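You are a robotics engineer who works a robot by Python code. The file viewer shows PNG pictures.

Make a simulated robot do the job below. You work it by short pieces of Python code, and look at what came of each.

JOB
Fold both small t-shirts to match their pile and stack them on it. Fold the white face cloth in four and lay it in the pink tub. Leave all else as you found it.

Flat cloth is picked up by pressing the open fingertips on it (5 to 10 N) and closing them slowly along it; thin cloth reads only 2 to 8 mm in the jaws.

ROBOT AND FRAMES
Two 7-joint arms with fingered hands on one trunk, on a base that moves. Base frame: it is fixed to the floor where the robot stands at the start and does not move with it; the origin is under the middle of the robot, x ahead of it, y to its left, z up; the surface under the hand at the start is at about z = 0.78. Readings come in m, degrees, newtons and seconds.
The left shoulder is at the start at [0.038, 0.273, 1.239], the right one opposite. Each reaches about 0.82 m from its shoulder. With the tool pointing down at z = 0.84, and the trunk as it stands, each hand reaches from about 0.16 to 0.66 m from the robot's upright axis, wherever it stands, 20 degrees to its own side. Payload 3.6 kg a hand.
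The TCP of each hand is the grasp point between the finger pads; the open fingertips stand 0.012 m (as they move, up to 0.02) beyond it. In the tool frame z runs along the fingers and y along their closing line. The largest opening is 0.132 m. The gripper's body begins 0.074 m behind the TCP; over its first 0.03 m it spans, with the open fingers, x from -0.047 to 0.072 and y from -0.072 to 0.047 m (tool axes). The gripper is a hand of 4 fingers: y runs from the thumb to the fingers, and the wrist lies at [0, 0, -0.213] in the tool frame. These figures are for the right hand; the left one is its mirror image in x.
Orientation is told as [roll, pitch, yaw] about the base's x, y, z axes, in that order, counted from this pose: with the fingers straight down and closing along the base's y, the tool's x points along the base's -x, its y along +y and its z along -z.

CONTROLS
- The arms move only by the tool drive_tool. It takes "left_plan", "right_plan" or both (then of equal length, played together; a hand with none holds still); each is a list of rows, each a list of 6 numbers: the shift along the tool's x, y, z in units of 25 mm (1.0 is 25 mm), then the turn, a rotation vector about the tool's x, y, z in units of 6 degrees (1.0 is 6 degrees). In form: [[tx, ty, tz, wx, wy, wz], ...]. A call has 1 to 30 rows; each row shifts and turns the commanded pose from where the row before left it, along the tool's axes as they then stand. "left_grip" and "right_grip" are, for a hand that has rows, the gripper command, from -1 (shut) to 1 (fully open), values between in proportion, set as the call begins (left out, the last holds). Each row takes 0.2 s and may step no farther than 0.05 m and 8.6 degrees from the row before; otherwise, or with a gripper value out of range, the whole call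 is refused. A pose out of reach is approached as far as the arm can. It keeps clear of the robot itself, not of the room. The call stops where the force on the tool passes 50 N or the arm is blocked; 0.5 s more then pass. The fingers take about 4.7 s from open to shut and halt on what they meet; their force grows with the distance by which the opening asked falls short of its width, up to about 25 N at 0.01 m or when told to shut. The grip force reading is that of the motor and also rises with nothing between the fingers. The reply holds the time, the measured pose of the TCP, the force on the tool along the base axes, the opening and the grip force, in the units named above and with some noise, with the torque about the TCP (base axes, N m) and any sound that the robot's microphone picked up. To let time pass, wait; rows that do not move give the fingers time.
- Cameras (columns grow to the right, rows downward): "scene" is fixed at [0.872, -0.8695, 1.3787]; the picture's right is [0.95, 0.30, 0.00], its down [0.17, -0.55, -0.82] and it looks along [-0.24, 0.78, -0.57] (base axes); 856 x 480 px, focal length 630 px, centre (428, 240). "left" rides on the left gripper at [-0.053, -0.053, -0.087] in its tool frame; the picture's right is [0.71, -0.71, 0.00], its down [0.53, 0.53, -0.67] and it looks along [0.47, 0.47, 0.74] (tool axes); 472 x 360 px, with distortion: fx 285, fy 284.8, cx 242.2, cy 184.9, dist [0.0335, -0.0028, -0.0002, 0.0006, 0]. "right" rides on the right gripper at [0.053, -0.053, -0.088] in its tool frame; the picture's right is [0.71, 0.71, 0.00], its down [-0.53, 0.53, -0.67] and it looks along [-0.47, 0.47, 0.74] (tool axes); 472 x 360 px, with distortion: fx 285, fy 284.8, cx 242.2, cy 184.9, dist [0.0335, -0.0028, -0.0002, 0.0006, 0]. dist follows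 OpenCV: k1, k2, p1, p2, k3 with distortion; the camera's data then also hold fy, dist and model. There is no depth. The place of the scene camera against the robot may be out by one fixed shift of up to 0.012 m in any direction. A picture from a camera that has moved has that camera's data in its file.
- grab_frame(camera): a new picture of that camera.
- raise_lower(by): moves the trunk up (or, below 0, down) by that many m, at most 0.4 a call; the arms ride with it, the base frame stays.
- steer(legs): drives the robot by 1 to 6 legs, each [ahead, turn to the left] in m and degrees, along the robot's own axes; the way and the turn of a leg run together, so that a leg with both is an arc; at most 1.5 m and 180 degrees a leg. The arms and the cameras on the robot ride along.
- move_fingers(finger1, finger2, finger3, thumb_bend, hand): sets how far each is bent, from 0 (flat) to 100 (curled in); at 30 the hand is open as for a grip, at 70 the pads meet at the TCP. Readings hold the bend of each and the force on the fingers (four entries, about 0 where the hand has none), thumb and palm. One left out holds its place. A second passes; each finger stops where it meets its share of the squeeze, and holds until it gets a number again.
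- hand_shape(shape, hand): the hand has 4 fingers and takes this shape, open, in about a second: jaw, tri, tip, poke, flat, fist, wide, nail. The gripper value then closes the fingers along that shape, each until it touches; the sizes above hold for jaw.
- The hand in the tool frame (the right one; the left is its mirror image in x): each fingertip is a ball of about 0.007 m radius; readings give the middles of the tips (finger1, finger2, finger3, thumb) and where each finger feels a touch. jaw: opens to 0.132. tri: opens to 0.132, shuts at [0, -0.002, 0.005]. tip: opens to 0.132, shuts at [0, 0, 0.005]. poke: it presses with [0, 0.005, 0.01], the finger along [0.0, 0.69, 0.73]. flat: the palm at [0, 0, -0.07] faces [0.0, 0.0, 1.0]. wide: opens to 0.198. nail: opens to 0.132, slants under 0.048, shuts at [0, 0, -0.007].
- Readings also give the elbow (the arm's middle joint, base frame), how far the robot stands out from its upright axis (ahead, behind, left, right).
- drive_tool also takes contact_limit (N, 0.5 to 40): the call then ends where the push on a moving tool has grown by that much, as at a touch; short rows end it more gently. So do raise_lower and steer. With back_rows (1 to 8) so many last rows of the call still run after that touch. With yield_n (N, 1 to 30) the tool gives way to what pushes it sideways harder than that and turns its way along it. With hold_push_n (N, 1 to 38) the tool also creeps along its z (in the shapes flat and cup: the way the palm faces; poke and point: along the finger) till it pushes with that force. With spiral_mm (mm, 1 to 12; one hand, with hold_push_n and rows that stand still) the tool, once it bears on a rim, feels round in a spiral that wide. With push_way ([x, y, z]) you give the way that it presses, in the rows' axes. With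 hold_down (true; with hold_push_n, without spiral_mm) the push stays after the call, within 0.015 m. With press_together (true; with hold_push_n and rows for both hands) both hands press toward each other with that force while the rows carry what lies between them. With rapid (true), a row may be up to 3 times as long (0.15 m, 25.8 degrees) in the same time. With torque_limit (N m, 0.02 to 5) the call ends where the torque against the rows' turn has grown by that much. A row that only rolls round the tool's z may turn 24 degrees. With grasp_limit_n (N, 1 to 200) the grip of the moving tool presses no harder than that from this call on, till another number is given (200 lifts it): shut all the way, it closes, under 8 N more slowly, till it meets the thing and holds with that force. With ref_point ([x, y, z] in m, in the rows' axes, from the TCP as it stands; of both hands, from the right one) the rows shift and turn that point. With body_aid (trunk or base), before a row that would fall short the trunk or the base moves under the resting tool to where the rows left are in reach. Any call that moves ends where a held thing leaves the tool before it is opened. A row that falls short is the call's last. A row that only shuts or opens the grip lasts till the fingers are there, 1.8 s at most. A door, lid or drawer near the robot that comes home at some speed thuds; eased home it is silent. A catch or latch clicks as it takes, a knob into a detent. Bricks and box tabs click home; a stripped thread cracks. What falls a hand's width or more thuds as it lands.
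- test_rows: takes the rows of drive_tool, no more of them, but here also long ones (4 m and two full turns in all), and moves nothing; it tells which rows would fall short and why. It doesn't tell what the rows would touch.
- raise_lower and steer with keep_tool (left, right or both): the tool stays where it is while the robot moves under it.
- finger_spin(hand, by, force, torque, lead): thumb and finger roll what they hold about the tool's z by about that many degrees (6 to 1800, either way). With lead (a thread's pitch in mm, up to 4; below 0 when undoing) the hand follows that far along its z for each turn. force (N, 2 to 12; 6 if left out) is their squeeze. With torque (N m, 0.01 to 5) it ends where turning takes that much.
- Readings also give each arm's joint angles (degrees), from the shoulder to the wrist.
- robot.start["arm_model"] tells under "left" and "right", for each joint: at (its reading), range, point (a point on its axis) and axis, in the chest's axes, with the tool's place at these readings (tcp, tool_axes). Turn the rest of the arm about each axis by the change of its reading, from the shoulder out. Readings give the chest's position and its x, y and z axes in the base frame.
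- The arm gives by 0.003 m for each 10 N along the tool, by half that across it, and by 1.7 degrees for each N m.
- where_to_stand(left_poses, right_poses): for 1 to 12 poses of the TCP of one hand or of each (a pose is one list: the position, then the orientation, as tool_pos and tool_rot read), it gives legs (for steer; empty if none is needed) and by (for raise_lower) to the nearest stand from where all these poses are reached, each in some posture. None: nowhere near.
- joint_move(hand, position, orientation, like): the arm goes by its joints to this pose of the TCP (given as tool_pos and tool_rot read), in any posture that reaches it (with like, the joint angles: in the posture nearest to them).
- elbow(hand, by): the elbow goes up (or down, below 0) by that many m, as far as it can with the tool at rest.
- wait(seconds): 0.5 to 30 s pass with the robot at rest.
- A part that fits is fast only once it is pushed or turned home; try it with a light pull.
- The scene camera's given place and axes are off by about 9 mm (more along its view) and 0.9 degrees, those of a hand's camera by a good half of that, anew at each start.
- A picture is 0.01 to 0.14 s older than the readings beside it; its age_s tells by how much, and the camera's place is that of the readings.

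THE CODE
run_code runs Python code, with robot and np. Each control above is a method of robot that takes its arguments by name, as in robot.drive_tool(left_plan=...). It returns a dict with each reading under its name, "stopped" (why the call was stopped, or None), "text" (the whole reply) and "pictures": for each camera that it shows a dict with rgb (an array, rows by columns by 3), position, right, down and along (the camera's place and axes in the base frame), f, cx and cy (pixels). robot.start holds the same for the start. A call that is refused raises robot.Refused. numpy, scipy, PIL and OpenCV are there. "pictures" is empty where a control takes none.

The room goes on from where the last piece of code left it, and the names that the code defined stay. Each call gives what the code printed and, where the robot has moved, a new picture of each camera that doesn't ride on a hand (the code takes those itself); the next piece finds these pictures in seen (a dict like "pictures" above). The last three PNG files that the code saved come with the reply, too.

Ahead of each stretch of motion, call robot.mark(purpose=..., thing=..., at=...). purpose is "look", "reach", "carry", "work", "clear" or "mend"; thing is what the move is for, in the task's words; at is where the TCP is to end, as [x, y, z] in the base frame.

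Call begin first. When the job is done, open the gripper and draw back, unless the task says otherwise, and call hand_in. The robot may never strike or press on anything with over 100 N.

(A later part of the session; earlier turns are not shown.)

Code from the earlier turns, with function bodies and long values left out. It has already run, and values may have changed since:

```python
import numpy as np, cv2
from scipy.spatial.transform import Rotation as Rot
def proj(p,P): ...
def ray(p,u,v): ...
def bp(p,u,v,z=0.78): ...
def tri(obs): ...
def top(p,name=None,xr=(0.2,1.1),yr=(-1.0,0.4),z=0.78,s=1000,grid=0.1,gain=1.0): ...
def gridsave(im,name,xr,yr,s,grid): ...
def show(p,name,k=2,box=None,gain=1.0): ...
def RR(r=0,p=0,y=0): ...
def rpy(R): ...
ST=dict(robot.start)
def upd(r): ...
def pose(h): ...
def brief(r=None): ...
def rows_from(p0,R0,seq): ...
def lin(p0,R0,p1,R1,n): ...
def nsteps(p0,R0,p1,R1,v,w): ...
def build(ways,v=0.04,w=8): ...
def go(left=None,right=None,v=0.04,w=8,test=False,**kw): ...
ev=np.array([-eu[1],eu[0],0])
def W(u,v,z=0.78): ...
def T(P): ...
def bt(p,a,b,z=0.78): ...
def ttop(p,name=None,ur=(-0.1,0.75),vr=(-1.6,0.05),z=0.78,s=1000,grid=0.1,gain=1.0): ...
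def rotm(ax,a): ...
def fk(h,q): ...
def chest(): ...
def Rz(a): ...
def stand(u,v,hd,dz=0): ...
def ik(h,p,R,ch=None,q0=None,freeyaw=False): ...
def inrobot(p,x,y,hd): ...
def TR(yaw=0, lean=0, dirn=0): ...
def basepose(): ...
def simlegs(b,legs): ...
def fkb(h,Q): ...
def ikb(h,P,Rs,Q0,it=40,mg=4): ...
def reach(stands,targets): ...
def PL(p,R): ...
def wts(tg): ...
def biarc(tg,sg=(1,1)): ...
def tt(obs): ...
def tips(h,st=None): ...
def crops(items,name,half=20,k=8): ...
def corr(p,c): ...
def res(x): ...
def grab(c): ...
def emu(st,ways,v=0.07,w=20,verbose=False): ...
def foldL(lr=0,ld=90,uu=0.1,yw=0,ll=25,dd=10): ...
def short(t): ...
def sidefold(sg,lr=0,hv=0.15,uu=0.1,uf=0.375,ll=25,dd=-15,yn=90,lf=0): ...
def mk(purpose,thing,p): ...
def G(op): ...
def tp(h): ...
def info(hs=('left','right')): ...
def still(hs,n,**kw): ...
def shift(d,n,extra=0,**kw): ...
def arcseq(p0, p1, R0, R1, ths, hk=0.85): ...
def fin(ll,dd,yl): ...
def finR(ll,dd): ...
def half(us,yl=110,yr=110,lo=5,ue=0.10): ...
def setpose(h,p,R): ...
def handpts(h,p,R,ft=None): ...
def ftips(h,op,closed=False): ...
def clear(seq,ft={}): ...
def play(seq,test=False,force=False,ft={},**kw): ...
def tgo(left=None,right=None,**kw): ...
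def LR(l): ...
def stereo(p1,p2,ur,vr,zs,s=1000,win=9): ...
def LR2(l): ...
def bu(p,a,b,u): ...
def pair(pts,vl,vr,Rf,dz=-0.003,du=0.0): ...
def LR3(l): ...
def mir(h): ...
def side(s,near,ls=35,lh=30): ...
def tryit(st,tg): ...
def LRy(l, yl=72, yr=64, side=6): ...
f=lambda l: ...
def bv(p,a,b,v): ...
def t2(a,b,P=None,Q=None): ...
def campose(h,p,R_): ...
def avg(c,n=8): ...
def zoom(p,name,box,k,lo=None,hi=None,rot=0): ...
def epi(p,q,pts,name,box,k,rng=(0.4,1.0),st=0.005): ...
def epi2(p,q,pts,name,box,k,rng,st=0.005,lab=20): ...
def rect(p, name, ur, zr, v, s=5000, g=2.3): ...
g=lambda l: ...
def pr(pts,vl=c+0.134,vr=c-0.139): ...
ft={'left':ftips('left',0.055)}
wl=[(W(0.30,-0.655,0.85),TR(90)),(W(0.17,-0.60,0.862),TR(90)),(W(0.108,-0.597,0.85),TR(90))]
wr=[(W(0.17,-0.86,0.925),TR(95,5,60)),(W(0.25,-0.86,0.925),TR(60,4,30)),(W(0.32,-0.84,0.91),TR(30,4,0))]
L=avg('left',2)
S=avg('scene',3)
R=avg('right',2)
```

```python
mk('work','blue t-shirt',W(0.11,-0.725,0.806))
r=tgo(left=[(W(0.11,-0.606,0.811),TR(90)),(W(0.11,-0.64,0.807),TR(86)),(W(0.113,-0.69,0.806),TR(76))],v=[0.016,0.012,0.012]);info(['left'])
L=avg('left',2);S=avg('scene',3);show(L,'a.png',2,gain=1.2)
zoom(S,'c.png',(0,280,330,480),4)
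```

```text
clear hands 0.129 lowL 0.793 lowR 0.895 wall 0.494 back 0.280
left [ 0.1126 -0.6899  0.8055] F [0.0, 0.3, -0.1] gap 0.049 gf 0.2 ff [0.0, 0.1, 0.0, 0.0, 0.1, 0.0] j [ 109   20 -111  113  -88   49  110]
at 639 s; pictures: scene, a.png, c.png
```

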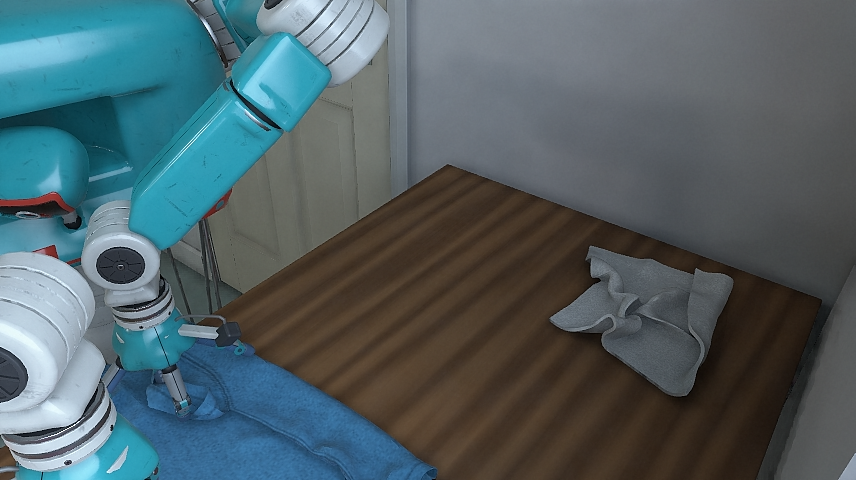

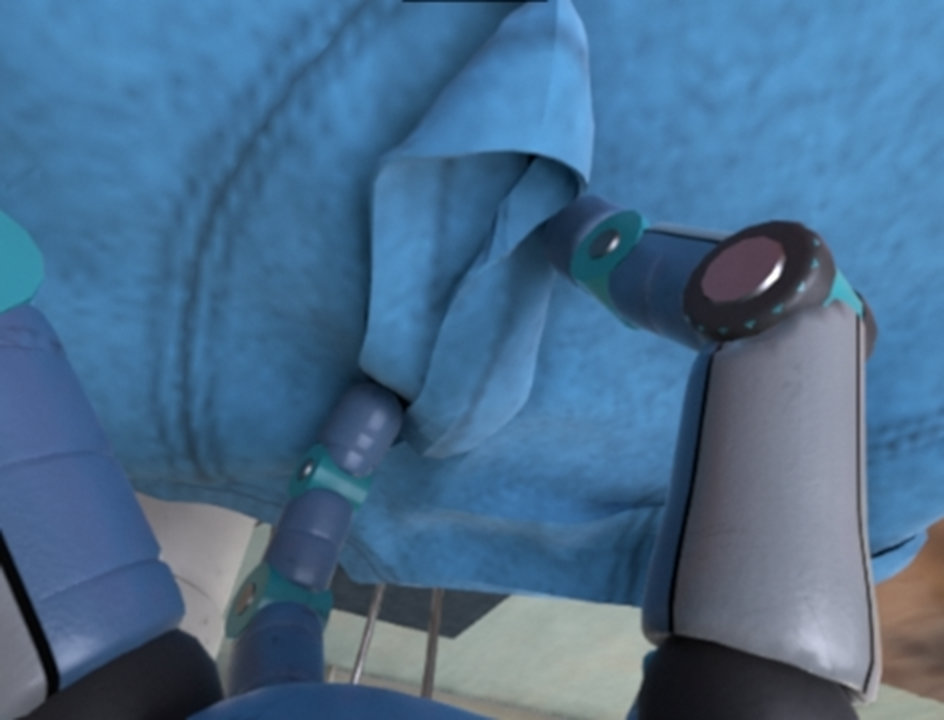

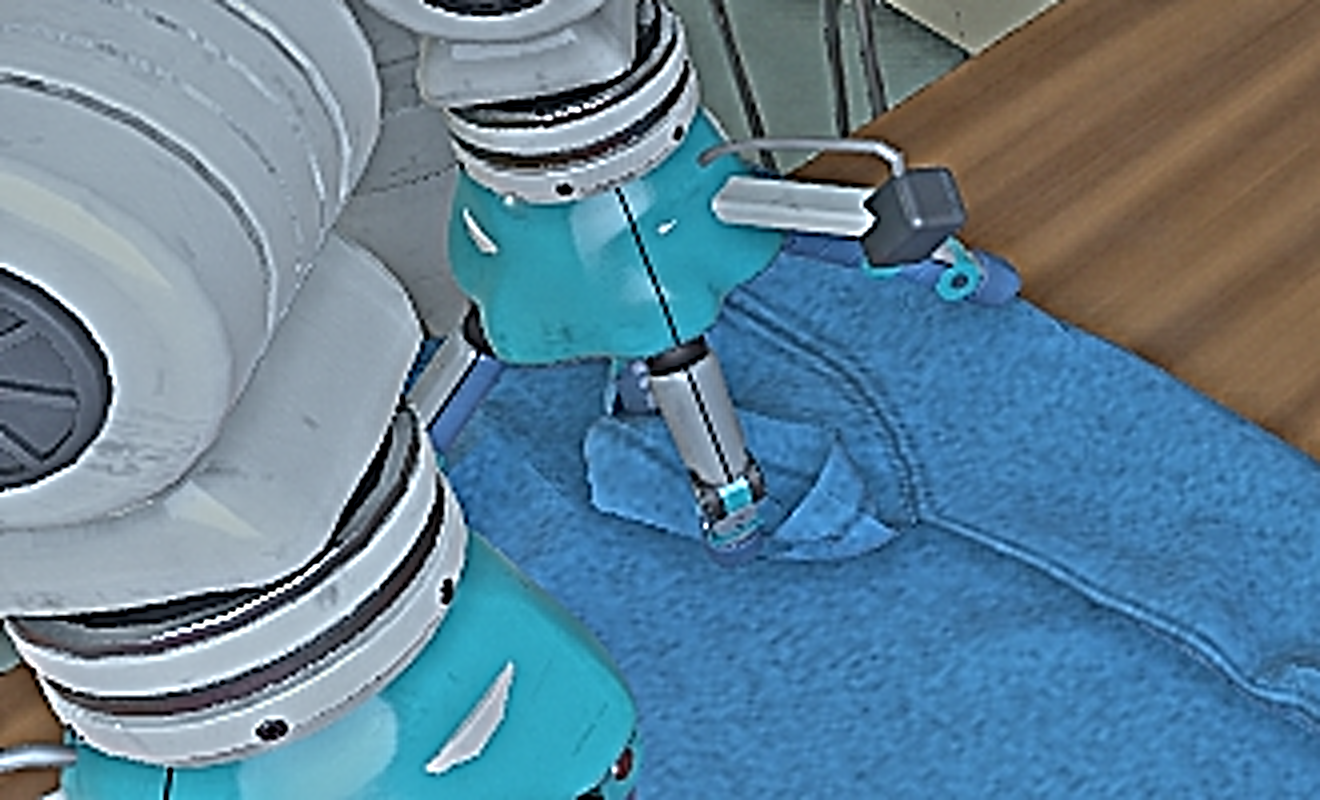

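```python
r=tgo(left=[(W(0.13,-0.72,0.805),TR(64)),(W(0.135,-0.755,0.806),TR(45))],v=0.012)
mk('reach','blue t-shirt',W(0.10,-0.80,0.80))
r=tgo(left=[(W(0.125,-0.765,0.835),TR(28)),(W(0.105,-0.79,0.87),TR(2))],right=[(W(0.365,-0.81,0.875),TR(14,4,0)),(W(0.385,-0.795,0.845),TR(0,4,0))],v=0.02,left_grip=G(0.034),right_grip=G(0.03));info()
L=avg('left',2);S=avg('scene',3);R=avg('right',2);show(L,'a.png',2,gain=1.2);show(R,'b.png',2)
ttop(L,'c.png',ur=(-0.02,0.24),vr=(-0.9,-0.56),z=0.795,s=3000,grid=0.025,gain=1.2)
print('hem corner',[bt(R,a,b,0.783) for a,b in [(180,100)]])
```

```text
clear hands 0.060 lowL 0.792 lowR 0.895 wall 0.593 back 0.280
clear hands 0.059 lowL 0.795 lowR 0.831 wall 0.682 back 0.203
left [ 0.1042 -0.7893  0.8698] F [-0.1, 0.5, 0.0] gap 0.0333 gf 0.1 ff [0.0, 0.0, 0.0, 0.0, 0.0, 0.0] j [110  11 -96  95 -76  64  27]
right [ 0.384  -0.7946  0.8458] F [-0.4, 0.3, -0.4] gap 0.0298 gf 0.1 ff [0.0, 0.0, 0.0, 0.1, 0.0, 0.0] j [  96    6 -101   31  -67   73  117]
hem corner [array([ 0.4085, -0.8111,  0.783 ])]
at 644 s; pictures: scene, a.png, b.png, c.png
```

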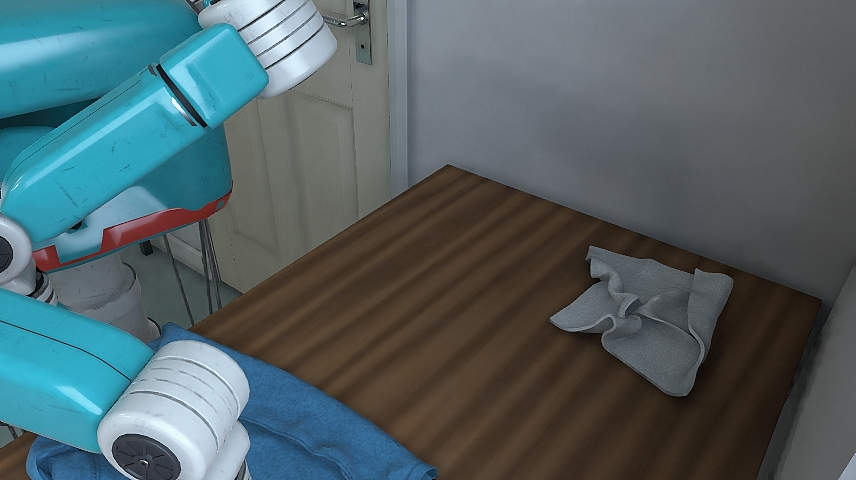

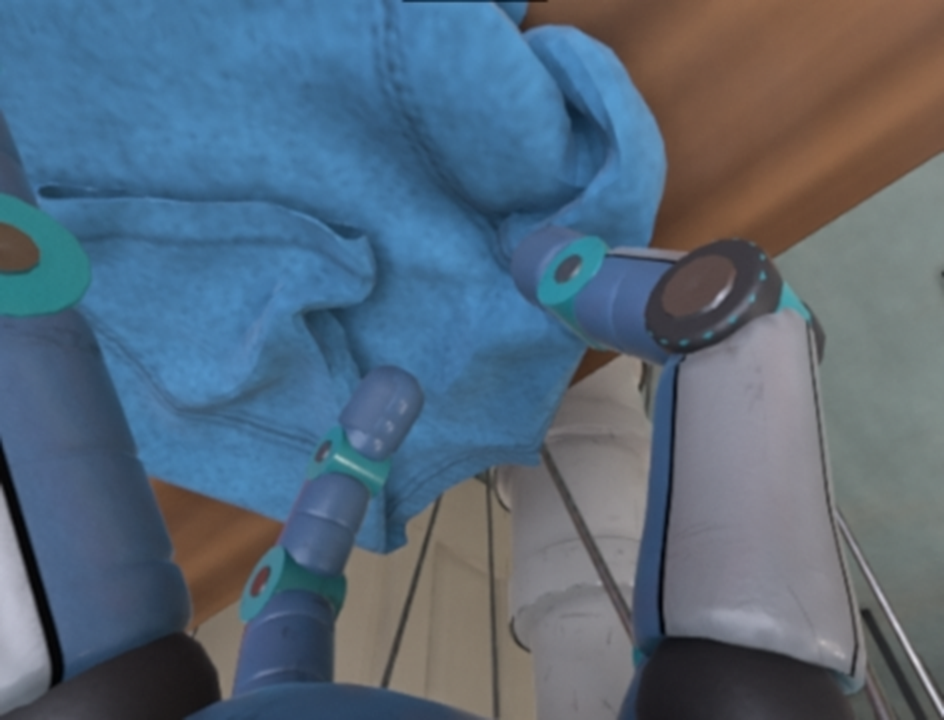

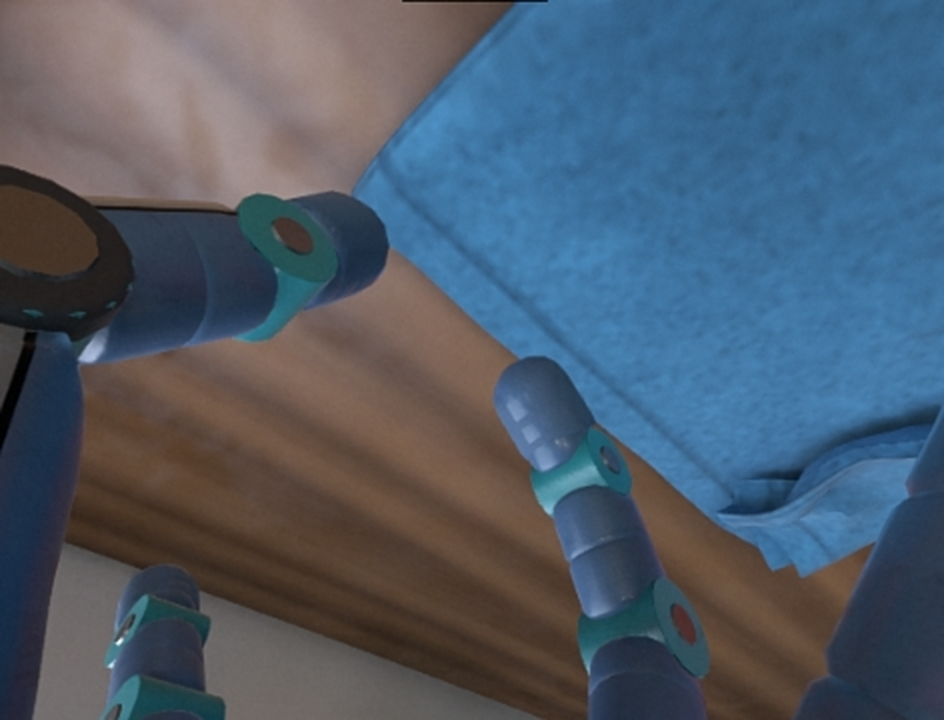

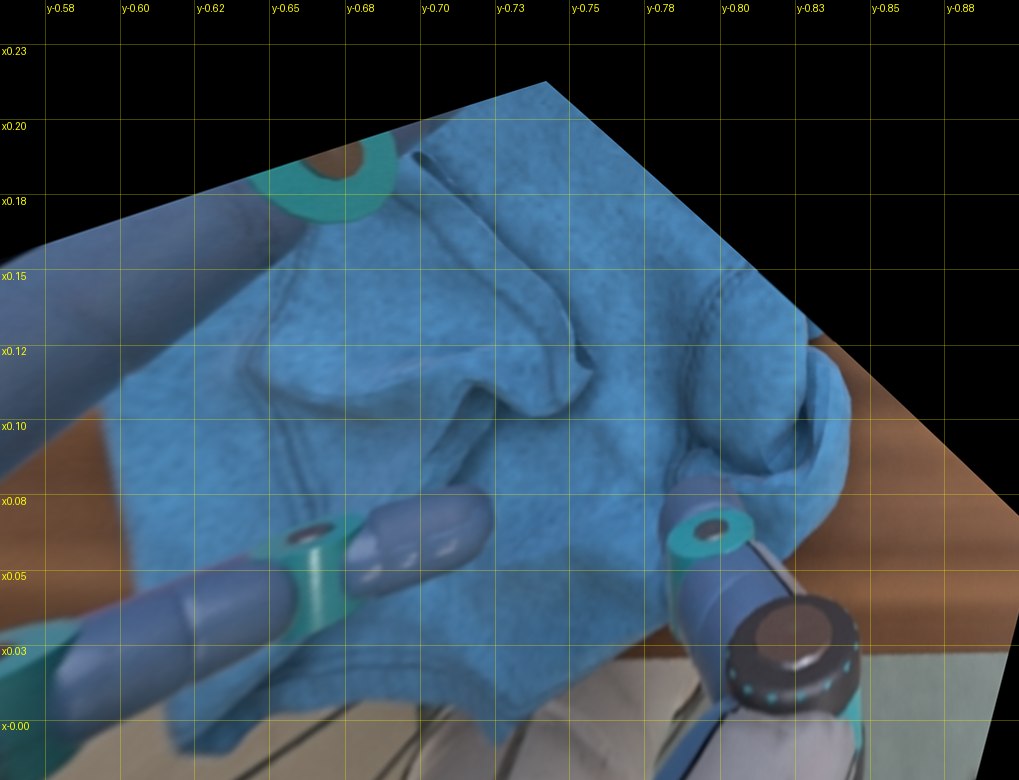

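```python
r=tgo(left=[(W(0.106,-0.822,0.845),TR(2,2,-90)),(W(0.106,-0.824,0.805),TR(2,2,-90))],right=[(W(0.385,-0.786,0.825),None),(W(0.385,-0.786,0.797),TR(0,4,0))],v=0.018)
r=still(['left','right'],7,hold_push_n=6);info()
r=shift({'left':0.002*ev,'right':0.011*ev},5,extra=3,hold_push_n=6,left_grip=-1,right_grip=-1);info()
mk('work','blue t-shirt',W(0.385,-0.713,0.81))
ap=dict(left=[(W(0.104,-0.812,0.83),TR(2,9,-90)),(W(0.102,-0.788,0.847),TR(2,19,-90))],right=[(W(0.385,-0.772,0.814),TR(0,7,-25)),(W(0.386,-0.756,0.824),TR(0,11,-25))])
land=dict(left=[(W(0.102,-0.762,0.843),TR(2,31,-90)),(W(0.102,-0.74,0.825),TR(2,40,-90))],right=[(W(0.386,-0.733,0.821),TR(0,26,-66)),(W(0.386,-0.713,0.807),TR(0,36,-73))])
print(short(emu((-0.188,-0.655,11,-0.096),{h:ap[h][-1:]+land[h] for h in ap},v=0.04,w=8)))
r=tgo(**ap,v=0.016,w=5);info()
R=avg('right',2);L=avg('left',2);show(L,'a.png',2,gain=1.2);show(R,'b.png',2)
```

```text
clear hands 0.077 lowL 0.793 lowR 0.784 wall 0.717 back 0.203
STOPPED stopped in row 3 (left hand): the arm was blocked (arm near the other arm); the commanded pose is now the measured one
left [ 0.1049 -0.8043  0.8425] F [0.0, 0.4, 0.0] gap 0.0333 gf 0.1 ff [0.0, 0.0, 0.0, 0.1, 0.0, 0.0] j [108   7 -98  90 -78  62  26]
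right [ 0.3858 -0.7912  0.8182] F [-0.5, 0.4, -0.3] gap 0.0298 gf 0.0 ff [0.1, 0.0, 0.0, 0.1, 0.0, 0.1] j [  93    1 -101   22  -68   72  113]
STOPPED stopped in row 4 (right hand): the arm was blocked (forearm on the other arm); the commanded pose is now the measured one
left [ 0.105  -0.8008  0.8408] F [0.0, 0.4, 0.0] gap 0.0016 gf 0.0 ff [0.0, 0.0, 0.0, 0.0, 0.0, 0.1] j [107   7 -98  91 -78  62  26]
right [ 0.3877 -0.7961  0.8191] F [-0.4, 0.3, -0.3] gap 0.0 gf 2.3 ff [0.0, 0.0, 0.1, 0.0, 0.0, 0.0] j [  93    0 -101   20  -68   73  113]
(10 rows) every row is in reach
clear hands 0.080 lowL 0.815 lowR 0.800 wall 0.651 back 0.201
left [ 0.102  -0.7881  0.8478] F [0.5, 0.2, -0.1] gap 0.0 gf 2.6 ff [0.1, 0.1, 0.0, 0.0, 0.0, 0.1] j [ 106   19 -101  110 -101   44   44]
right [ 0.3852 -0.754   0.824 ] F [-1.0, 0.6, -0.8] gap 0.0 gf 3.0 ff [0.0, 0.0, 0.1, 0.1, 0.1, 0.1] j [  97    1 -105   34  -73   66  127]
at 649 s; hardest press of base, trunk or arm so far: 68 N; pictures: scene, a.png, b.png
```

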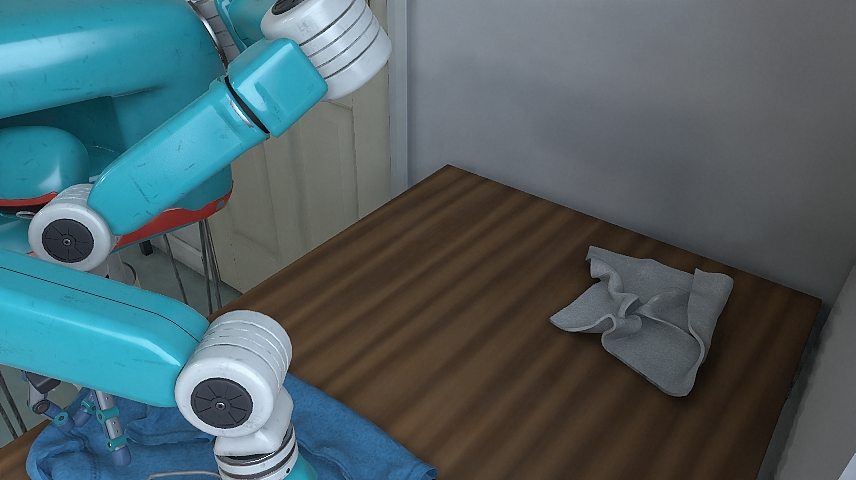

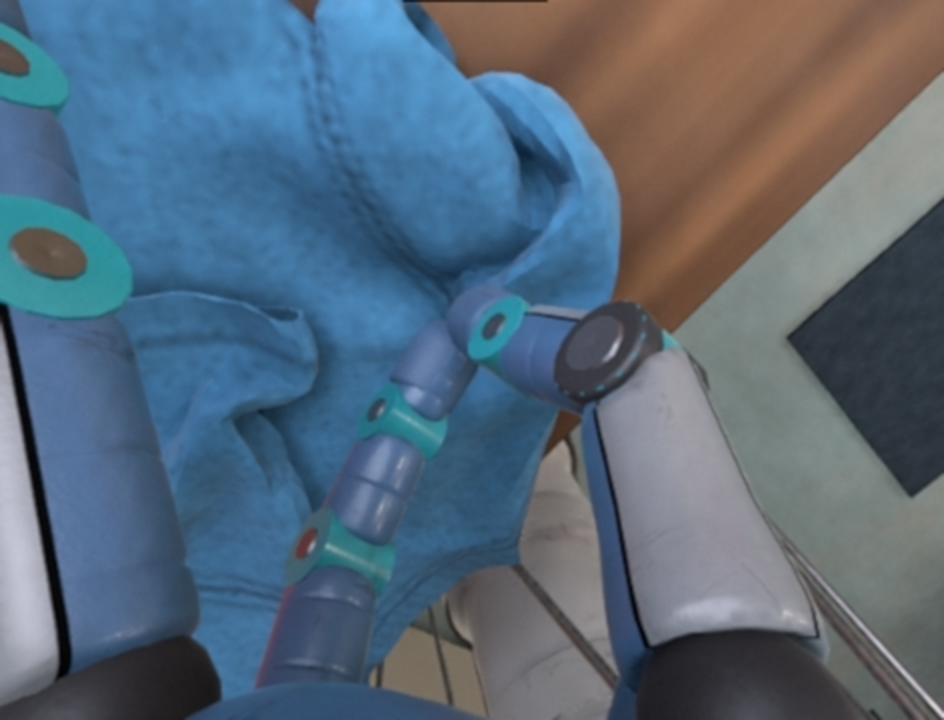

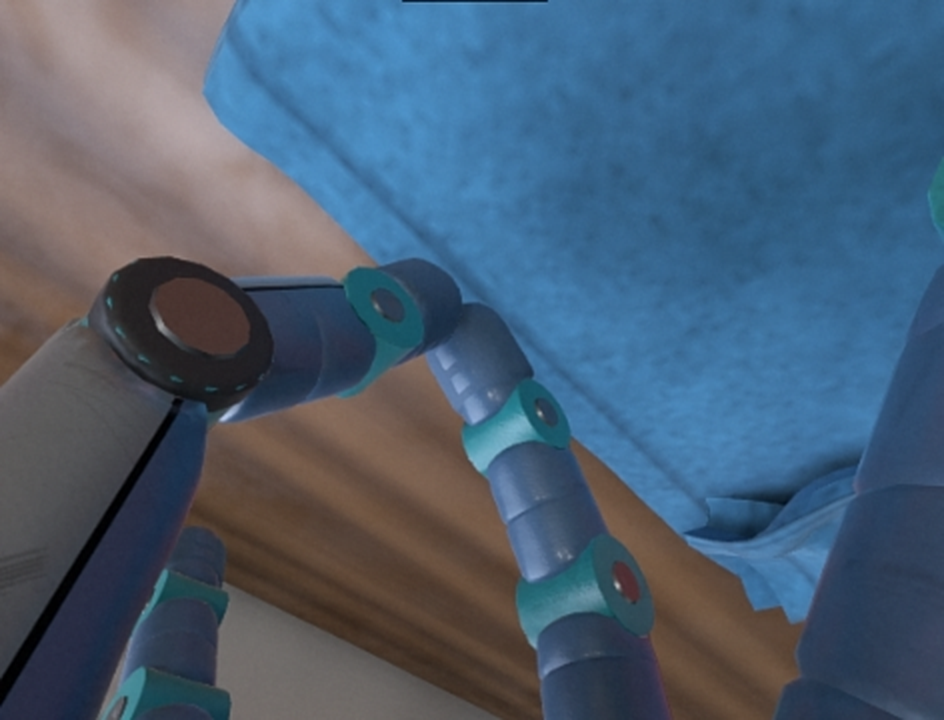

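```python
AM=robot.start['arm_model']
def fk(h,j,ch=None):
    m=AM[h];pts=[np.array(p,float) for p in m['point']]+[np.array(m['tcp'],float)];ax=[np.array(a,float) for a in m['axis']]
    for i in range(7):
        Rm=Rot.from_rotvec(ax[i]/np.linalg.norm(ax[i])*np.radians(j[i]-m['at'][i])).as_matrix()
        for k in range(i+1,8): pts[k]=pts[i]+Rm@(pts[k]-pts[i])
        for k in range(i+1,7): ax[k]=Rm@ax[k]
    c0,C0=ch or chest()
    return np.array([T(c0+C0@p) for p in pts])
print([k for k in ST if 'chest' in k])
def chest(): return stand(*basepose(),ST['chest position'][2]-1.2065)
def segd(a,b,c_,d):
    s=np.linspace(0,1,30)[:,None];return np.linalg.norm((a+s*(b-a))[:,None]-(c_+s*(d-c_))[None],axis=2).min()
def armgap(A,B):
    sa=[(A[1],A[3]),(A[3],A[5]),(A[5],(A[5]+A[7])/2)];sb=[(B[1],B[3]),(B[3],B[5]),(B[5],(B[5]+B[7])/2)]
    return min(segd(*x,*y) for x in sa for y in sb)
for jl,jr in [([107,7,-98,91,-78,62,26],[93,0,-101,20,-68,73,113]),([108,7,-98,90,-78,62,26],[93,1,-101,22,-68,72,113]),([110,11,-96,95,-76,64,27],[96,6,-101,31,-67,73,117]),(ST['left_joint angles'],ST['right_joint angles'])]:
    A=fk('left',jl);B=fk('right',jr);print(A[[1,3,5,7]].round(3).tolist(),B[[1,3,5,7]].round(3).tolist(),round(armgap(A,B),3))
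print(T(ST['left_elbow']),T(ST['right_elbow']))
```

```text
['chest position', 'chest axes']
[[-0.077, -0.375, 1.138], [0.179, -0.548, 1.194], [0.102, -0.795, 1.065], [0.108, -0.798, 0.852]] [[-0.211, -0.909, 1.133], [0.098, -0.867, 1.107], [0.374, -0.789, 1.062], [0.398, -0.796, 0.851]] 0.078
[[-0.077, -0.375, 1.138], [0.177, -0.549, 1.199], [0.105, -0.799, 1.072], [0.116, -0.804, 0.859]] [[-0.211, -0.909, 1.133], [0.099, -0.872, 1.109], [0.373, -0.791, 1.061], [0.398, -0.795, 0.85]] 0.076
[[-0.077, -0.375, 1.139], [0.182, -0.533, 1.218], [0.103, -0.784, 1.097], [0.111, -0.786, 0.885]] [[-0.211, -0.909, 1.134], [0.102, -0.893, 1.133], [0.369, -0.793, 1.084], [0.39, -0.797, 0.872]] 0.106
[[-0.077, -0.375, 1.137], [0.206, -0.488, 1.21], [0.101, -0.715, 1.064], [0.11, -0.787, 0.864]] [[-0.211, -0.909, 1.134], [0.099, -0.864, 1.127], [0.348, -0.733, 1.059], [0.394, -0.752, 0.852]] 0.139
[ 0.21214123 -0.4929717   1.1951    ] [ 0.1011116  -0.86831427  1.1127    ]
at 649 s; hardest press of base, trunk or arm so far: 68 N; pictures: none, as the robot has not moved
```

```python
class Halt(Exception): pass
_upd0=upd
def upd(r):
    _upd0(r)
    if r.get('stopped'): raise Halt(r['stopped'])
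    return r
def gapnow(): return round(armgap(fk('left',ST['left_joint angles']),fk('right',ST['right_joint angles'])),3)
mk('mend','blue t-shirt',W(0.106,-0.824,0.805))
r=tgo(left=[(W(0.104,-0.815,0.842),TR(2,12,-90))],right=[(W(0.367,-0.786,0.822),TR(0,6,-5))],v=0.018,w=5,left_grip=G(0.034),right_grip=G(0.03));print(gapnow(),T(ST['right_elbow']))
r=tgo(left=[(W(0.104,-0.824,0.828),TR(2,8,-90))],right=[(W(0.367,-0.786,0.808),None)],v=0.012,w=4);print(gapnow(),T(ST['right_elbow']));info()
R=avg('right',2);L=avg('left',2);show(L,'a.png',2,gain=1.2);show(R,'b.png',2)
```

```text
clear hands 0.082 lowL 0.829 lowR 0.803 wall 0.656 back 0.214
0.138 [ 0.10516341 -0.91908623  1.1262    ]
clear hands 0.066 lowL 0.811 lowR 0.795 wall 0.707 back 0.222
0.12 [ 0.10479781 -0.91580807  1.1152    ]
left [ 0.1045 -0.8237  0.8273] F [0.1, 0.4, 0.1] gap 0.0346 gf 0.1 ff [0.0, 0.1, 0.0, 0.0, 0.0, 0.0] j [106   7 -99  92 -85  54  30]
right [ 0.3669 -0.7862  0.8074] F [-0.5, 0.3, -0.5] gap 0.0307 gf 0.0 ff [0.0, 0.0, 0.0, 0.0, 0.0, 0.0] j [  95    9 -104   44  -71   64  126]
at 651 s; hardest press of base, trunk or arm so far: 68 N; pictures: scene, a.png, b.png
```

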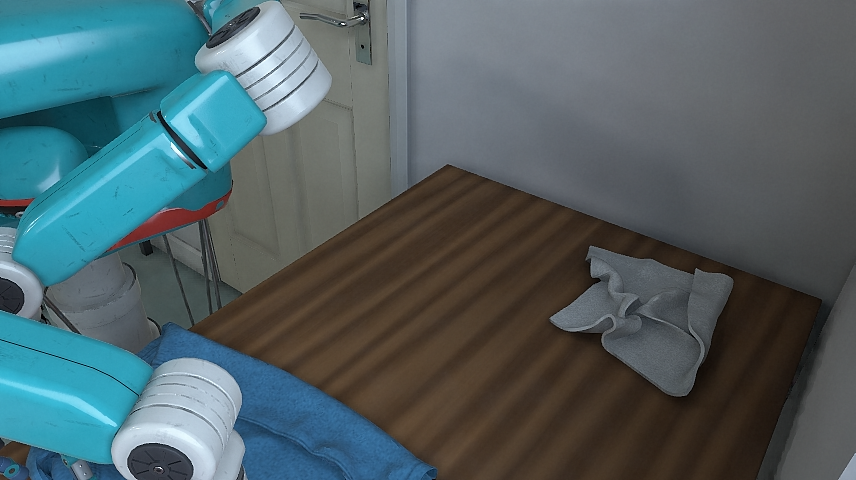

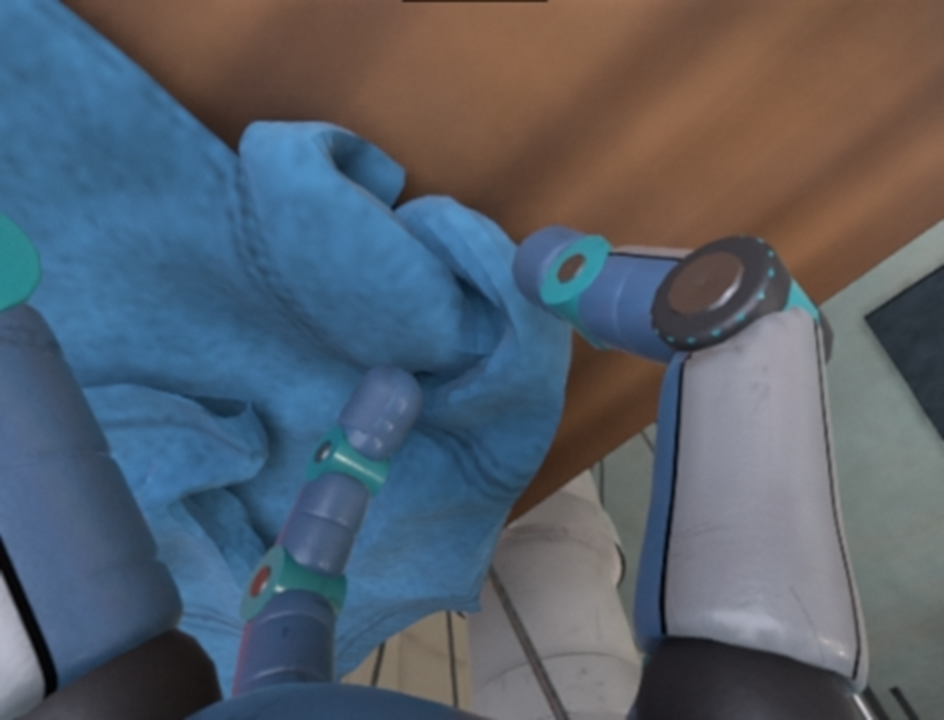

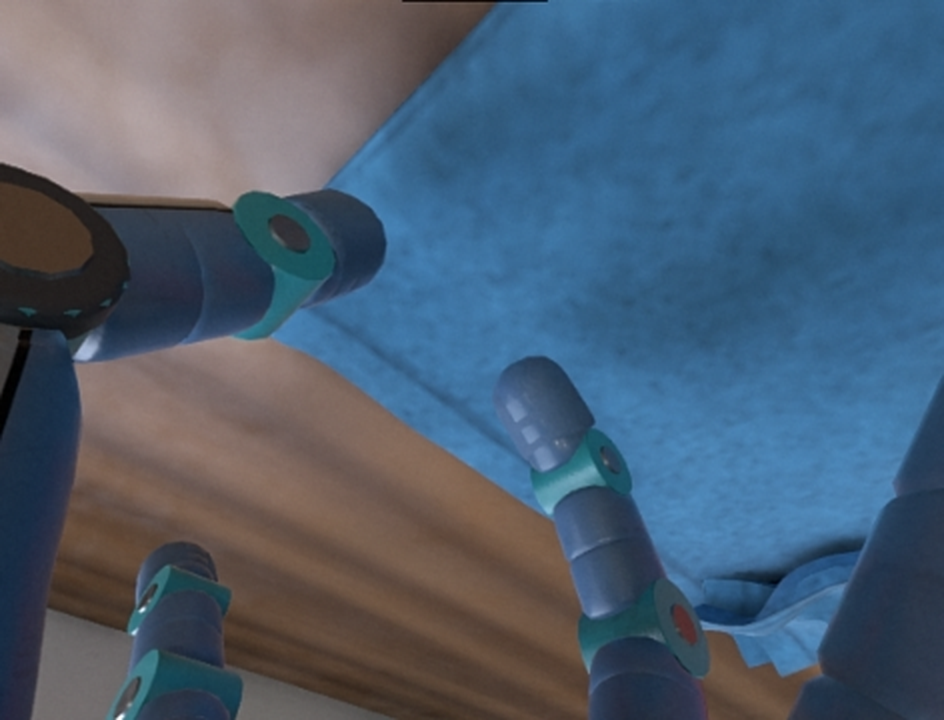

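```python
r=tgo(left=[(W(0.104,-0.822,0.806),TR(2,6,-90))],right=[(W(0.366,-0.786,0.796),TR(0,4.5,-5))],v=0.011,w=4);print(gapnow());assert gapnow()>0.097
r=still(['left','right'],7,hold_push_n=6);info()
r=shift({'left':0.002*ev,'right':0.011*ev},5,extra=3,hold_push_n=6,left_grip=-1,right_grip=-1);info();print(gapnow())
mk('work','blue t-shirt',W(0.368,-0.713,0.81))
ap=dict(left=[(W(0.103,-0.812,0.83),TR(2,12,-90)),(W(0.102,-0.788,0.847),TR(2,20,-90))],right=[(W(0.367,-0.772,0.814),TR(0,7,-25)),(W(0.368,-0.756,0.824),TR(0,11,-30))])
land=dict(left=[(W(0.102,-0.762,0.843),TR(2,31,-90)),(W(0.102,-0.74,0.825),TR(2,40,-90))],right=[(W(0.368,-0.733,0.821),TR(0,26,-68)),(W(0.368,-0.713,0.807),TR(0,36,-76))])
print(short(emu((-0.188,-0.655,11,-0.096),{h:ap[h][-1:]+land[h] for h in ap},v=0.04,w=8)))
r=tgo(**ap,v=0.016,w=5);info();print(gapnow())
R=avg('right',2);L=avg('left',2);show(L,'a.png',2,gain=1.2);show(R,'b.png',2)
```

```text
clear hands 0.063 lowL 0.789 lowR 0.783 wall 0.716 back 0.226
0.116
left [ 0.1033 -0.8233  0.7973] F [0.7, 1.0, 5.2] gap 0.0285 gf 0.8 ff [0.1, 0.0, 0.0, 0.1, 0.0, 0.0] j [ 104    4 -102   87  -84   54   29]
right [ 0.3672 -0.7854  0.7907] F [-1.4, 0.5, 6.9] gap 0.0294 gf 0.0 ff [0.0, 0.1, 0.1, 0.0, 0.1, 0.1] j [  92    6 -104   38  -70   65  123]
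left [ 0.1034 -0.8225  0.7942] F [-0.6, -0.7, 6.8] gap 0.0163 gf 24.7 ff [0.1, 0.0, 0.0, 0.0, 0.0, 0.0] j [ 104    4 -102   88  -85   53   29]
right [ 0.3672 -0.7757  0.7914] F [-0.4, -0.8, 5.3] gap 0.0 gf 25.0 ff [0.0, 0.0, 0.0, 0.0, 0.0, 0.1] j [  92    5 -104   37  -70   66  123]
0.112
(11 rows) every row is in reach
clear hands 0.091 lowL 0.786 lowR 0.780 wall 0.647 back 0.231
left [ 0.1027 -0.788   0.8448] F [0.0, 0.3, -0.1] gap 0.0157 gf 24.9 ff [0.1, 0.1, 0.0, 0.1, 0.0, 0.1] j [ 107   19 -102  110 -102   43   45]
right [ 0.3674 -0.7553  0.8211] F [-1.5, 0.5, -0.6] gap 0.0 gf 25.3 ff [0.0, 0.0, 0.1, 0.0, 0.0, 0.0] j [  99    4 -106   44  -74   65  134]
0.149
at 658 s; hardest press of base, trunk or arm so far: 68 N; pictures: scene, a.png, b.png
```

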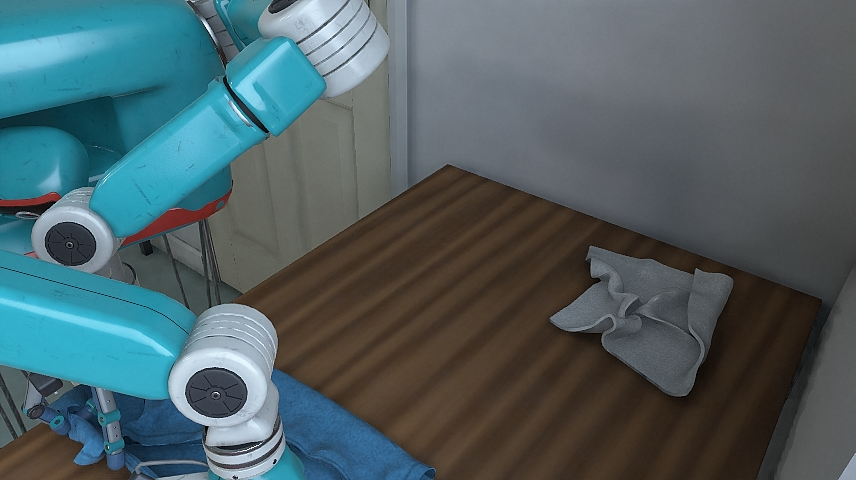

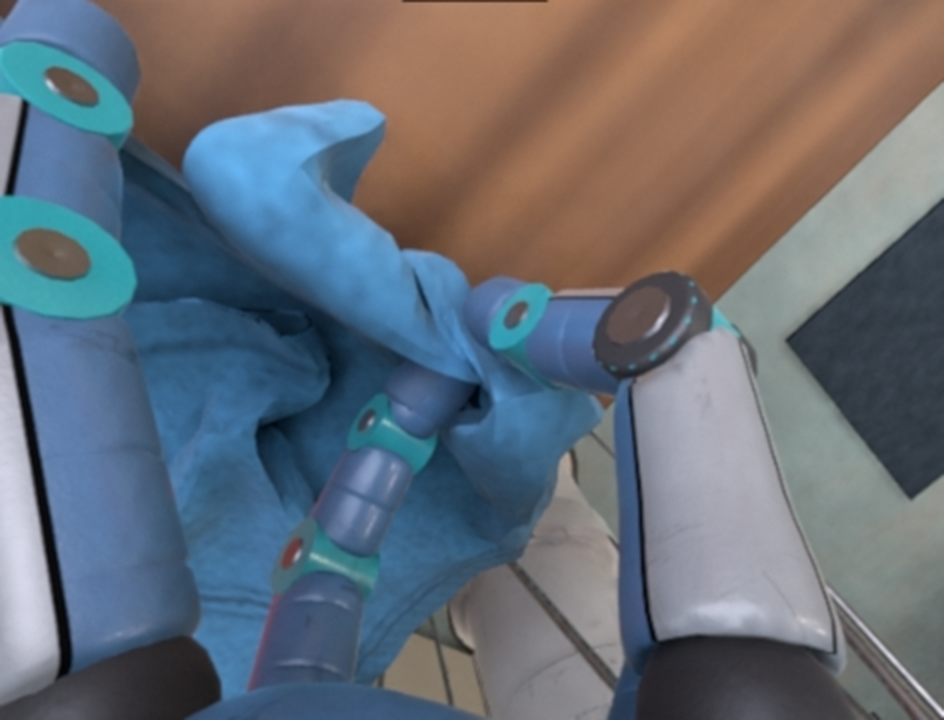

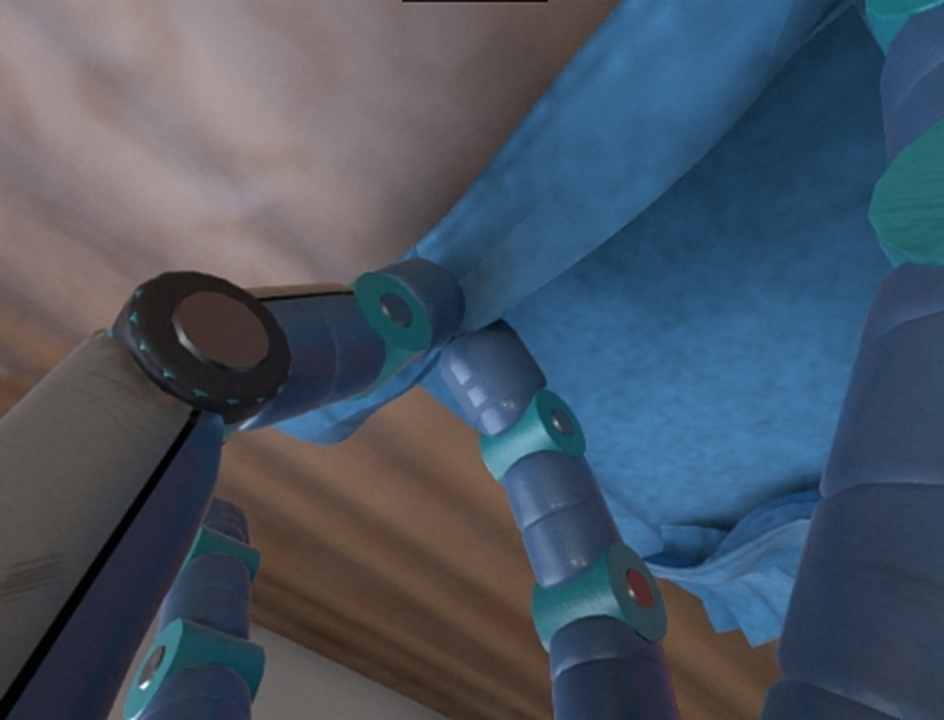

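```python
r=upd(robot.steer(legs=[[0,24]],keep_tool='both'));print(r['stopped'],basepose(),gapnow());info()
r=tgo(**land,v=0.016,w=5);info();print(gapnow())
R=avg('right',2);L=avg('left',2);S=avg('scene',3);show(L,'a.png',2,gain=1.2);show(R,'b.png',2)
ttop(S,'c.png',ur=(-0.06,0.5),vr=(-0.92,-0.38),z=0.79,s=1800,grid=0.05,gain=1.3)
```

```text
None [-0.19017198 -0.64995236  2.1       ] 0.201
left [ 0.1028 -0.7878  0.8443] F [0.3, 0.3, -0.1] gap 0.0154 gf 25.0 ff [0.0, 0.0, 0.0, 0.1, 0.1, 0.0] j [106   8 -97  99 -92  44  24]
right [ 0.3682 -0.7542  0.8208] F [-1.2, 0.3, -0.6] gap 0.0 gf 24.5 ff [0.0, 0.0, 0.0, 0.1, 0.0, 0.0] j [ 101   29 -113   76  -79   58  156]
clear hands 0.087 lowL 0.810 lowR 0.786 wall 0.524 back 0.234
left [ 0.1011 -0.7401  0.8244] F [0.3, 0.3, 0.3] gap 0.0147 gf 25.1 ff [0.1, 0.1, 0.0, 0.0, 0.0, 0.0] j [  89   24 -100  116 -130   31   41]
right [ 0.3678 -0.7126  0.8071] F [-2.4, -0.4, -0.8] gap 0.0 gf 25.2 ff [0.1, 0.0, 0.0, 0.0, 0.0, 0.0] j [  93   -2 -110   35  -89   90  148]
0.171
at 664 s; hardest press of base, trunk or arm so far: 68 N; pictures: scene, a.png, b.png, c.png
```

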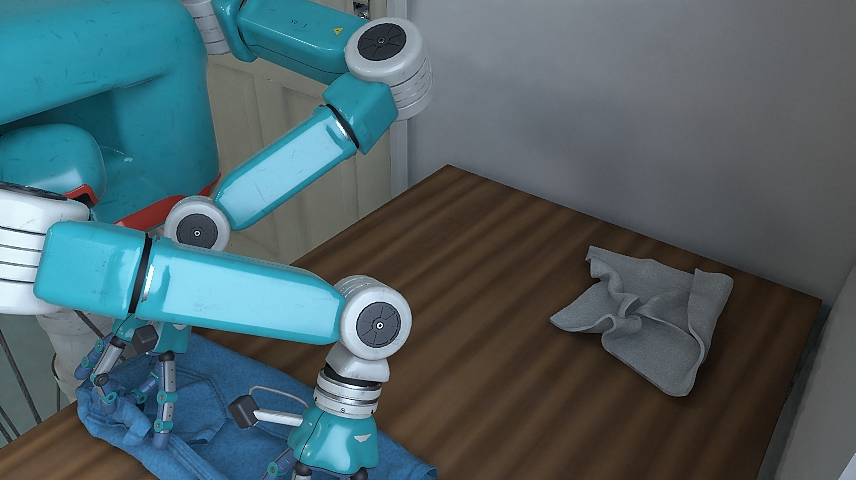

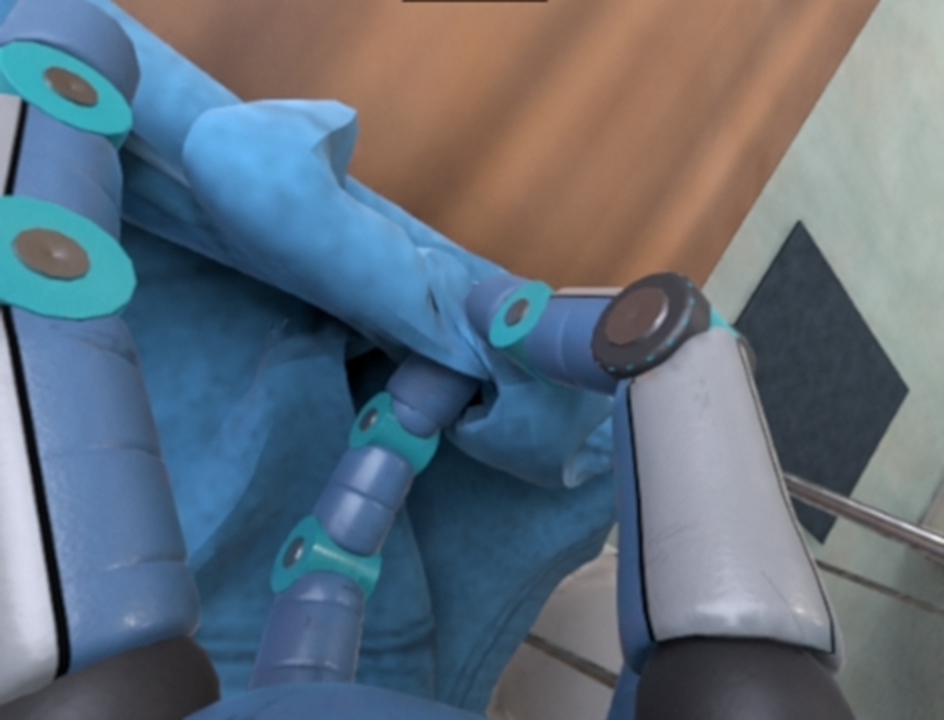

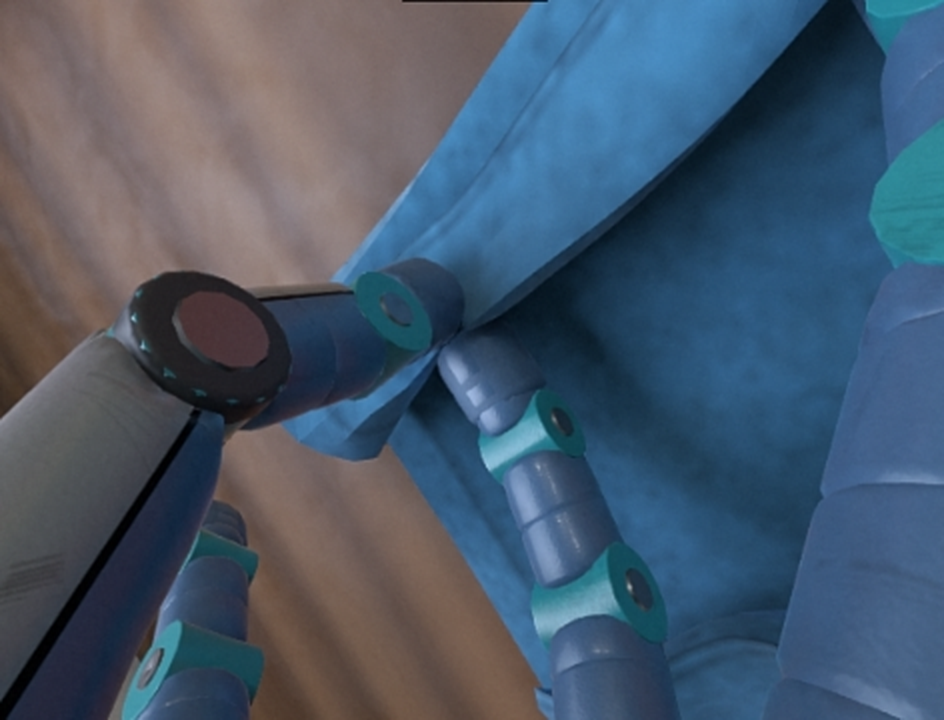

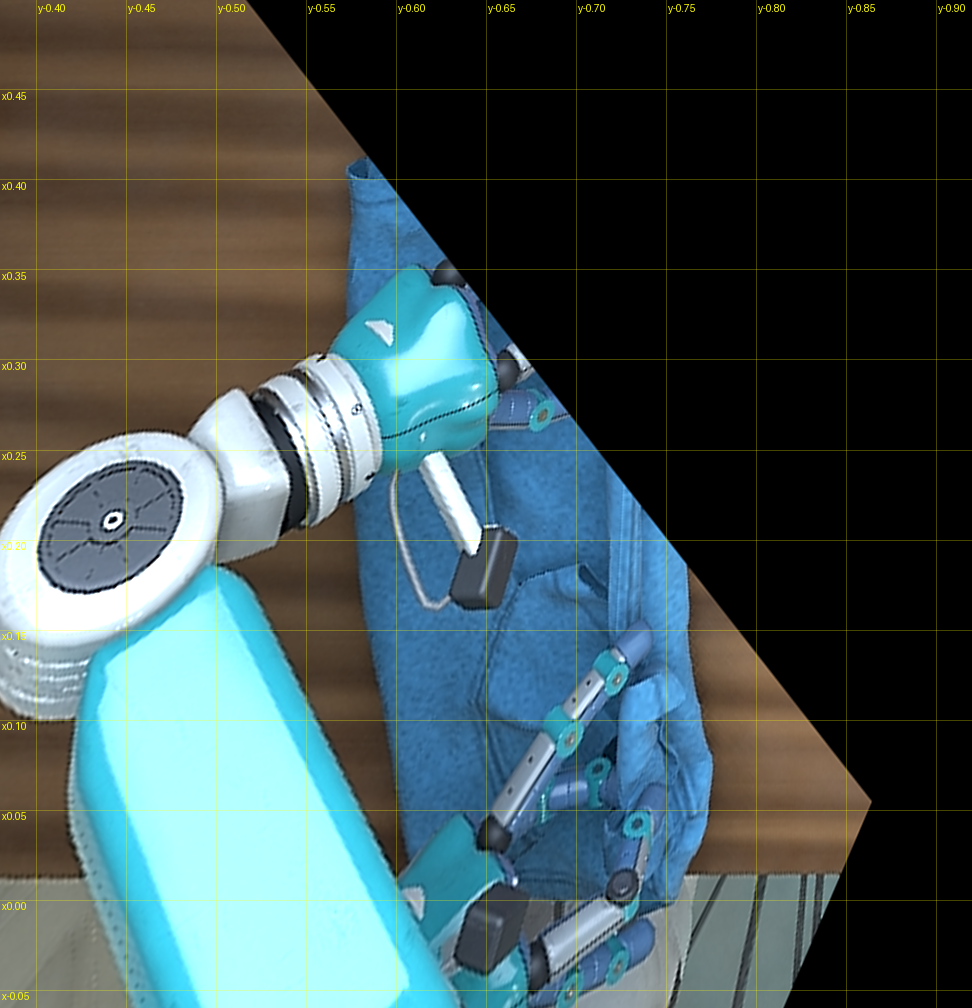

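```python
print([bt(R,a/2,b/2,0.79)[:2].round(3) for a,b in [(535,2),(430,165),(335,280)]])
mk('clear','blue t-shirt',W(0.3,-0.72,0.92))
r=still(['left','right'],4,left_grip=G(0.03),right_grip=G(0.022))
wl=[(W(0.104,-0.70,0.823),TR(2,34,-90)),(W(0.105,-0.685,0.86),TR(20,24,-90)),(W(0.09,-0.62,0.90),TR(60,8,-90))]
wr=[(W(0.368,-0.682,0.81),TR(0,31,-72)),(W(0.36,-0.675,0.85),TR(10,20,-55)),(W(0.31,-0.78,0.91),TR(45,6,-20))]
r=tgo(left=wl,right=wr,v=[0.01,0.02,0.03],w=8);info();print(gapnow())
R=avg('right',2);L=avg('left',2);S=avg('scene',3);show(L,'a.png',2,gain=1.2);show(R,'b.png',2)
ttop(S,'c.png',ur=(-0.06,0.5),vr=(-0.92,-0.38),z=0.79,s=1800,grid=0.05,gain=1.3)
```

```text
[array([ 0.33, -0.75]), array([ 0.36 , -0.745]), array([ 0.398, -0.743])]
clear hands 0.056 lowL 0.799 lowR 0.786 wall 0.510 back 0.222
left [ 0.0903 -0.6197  0.9002] F [-0.1, -0.1, 0.3] gap 0.0291 gf 0.0 ff [0.0, 0.0, 0.0, 0.0, 0.1, 0.1] j [112  33 -98 126 -85  54  80]
right [ 0.3104 -0.7799  0.9103] F [-0.8, 0.1, -0.5] gap 0.0221 gf 0.1 ff [0.1, 0.0, 0.1, 0.1, 0.1, 0.1] j [ 90  46 -81  96 -91  83 116]
0.269
at 670 s; hardest press of base, trunk or arm so far: 68 N; pictures: scene, a.png, b.png, c.png
```

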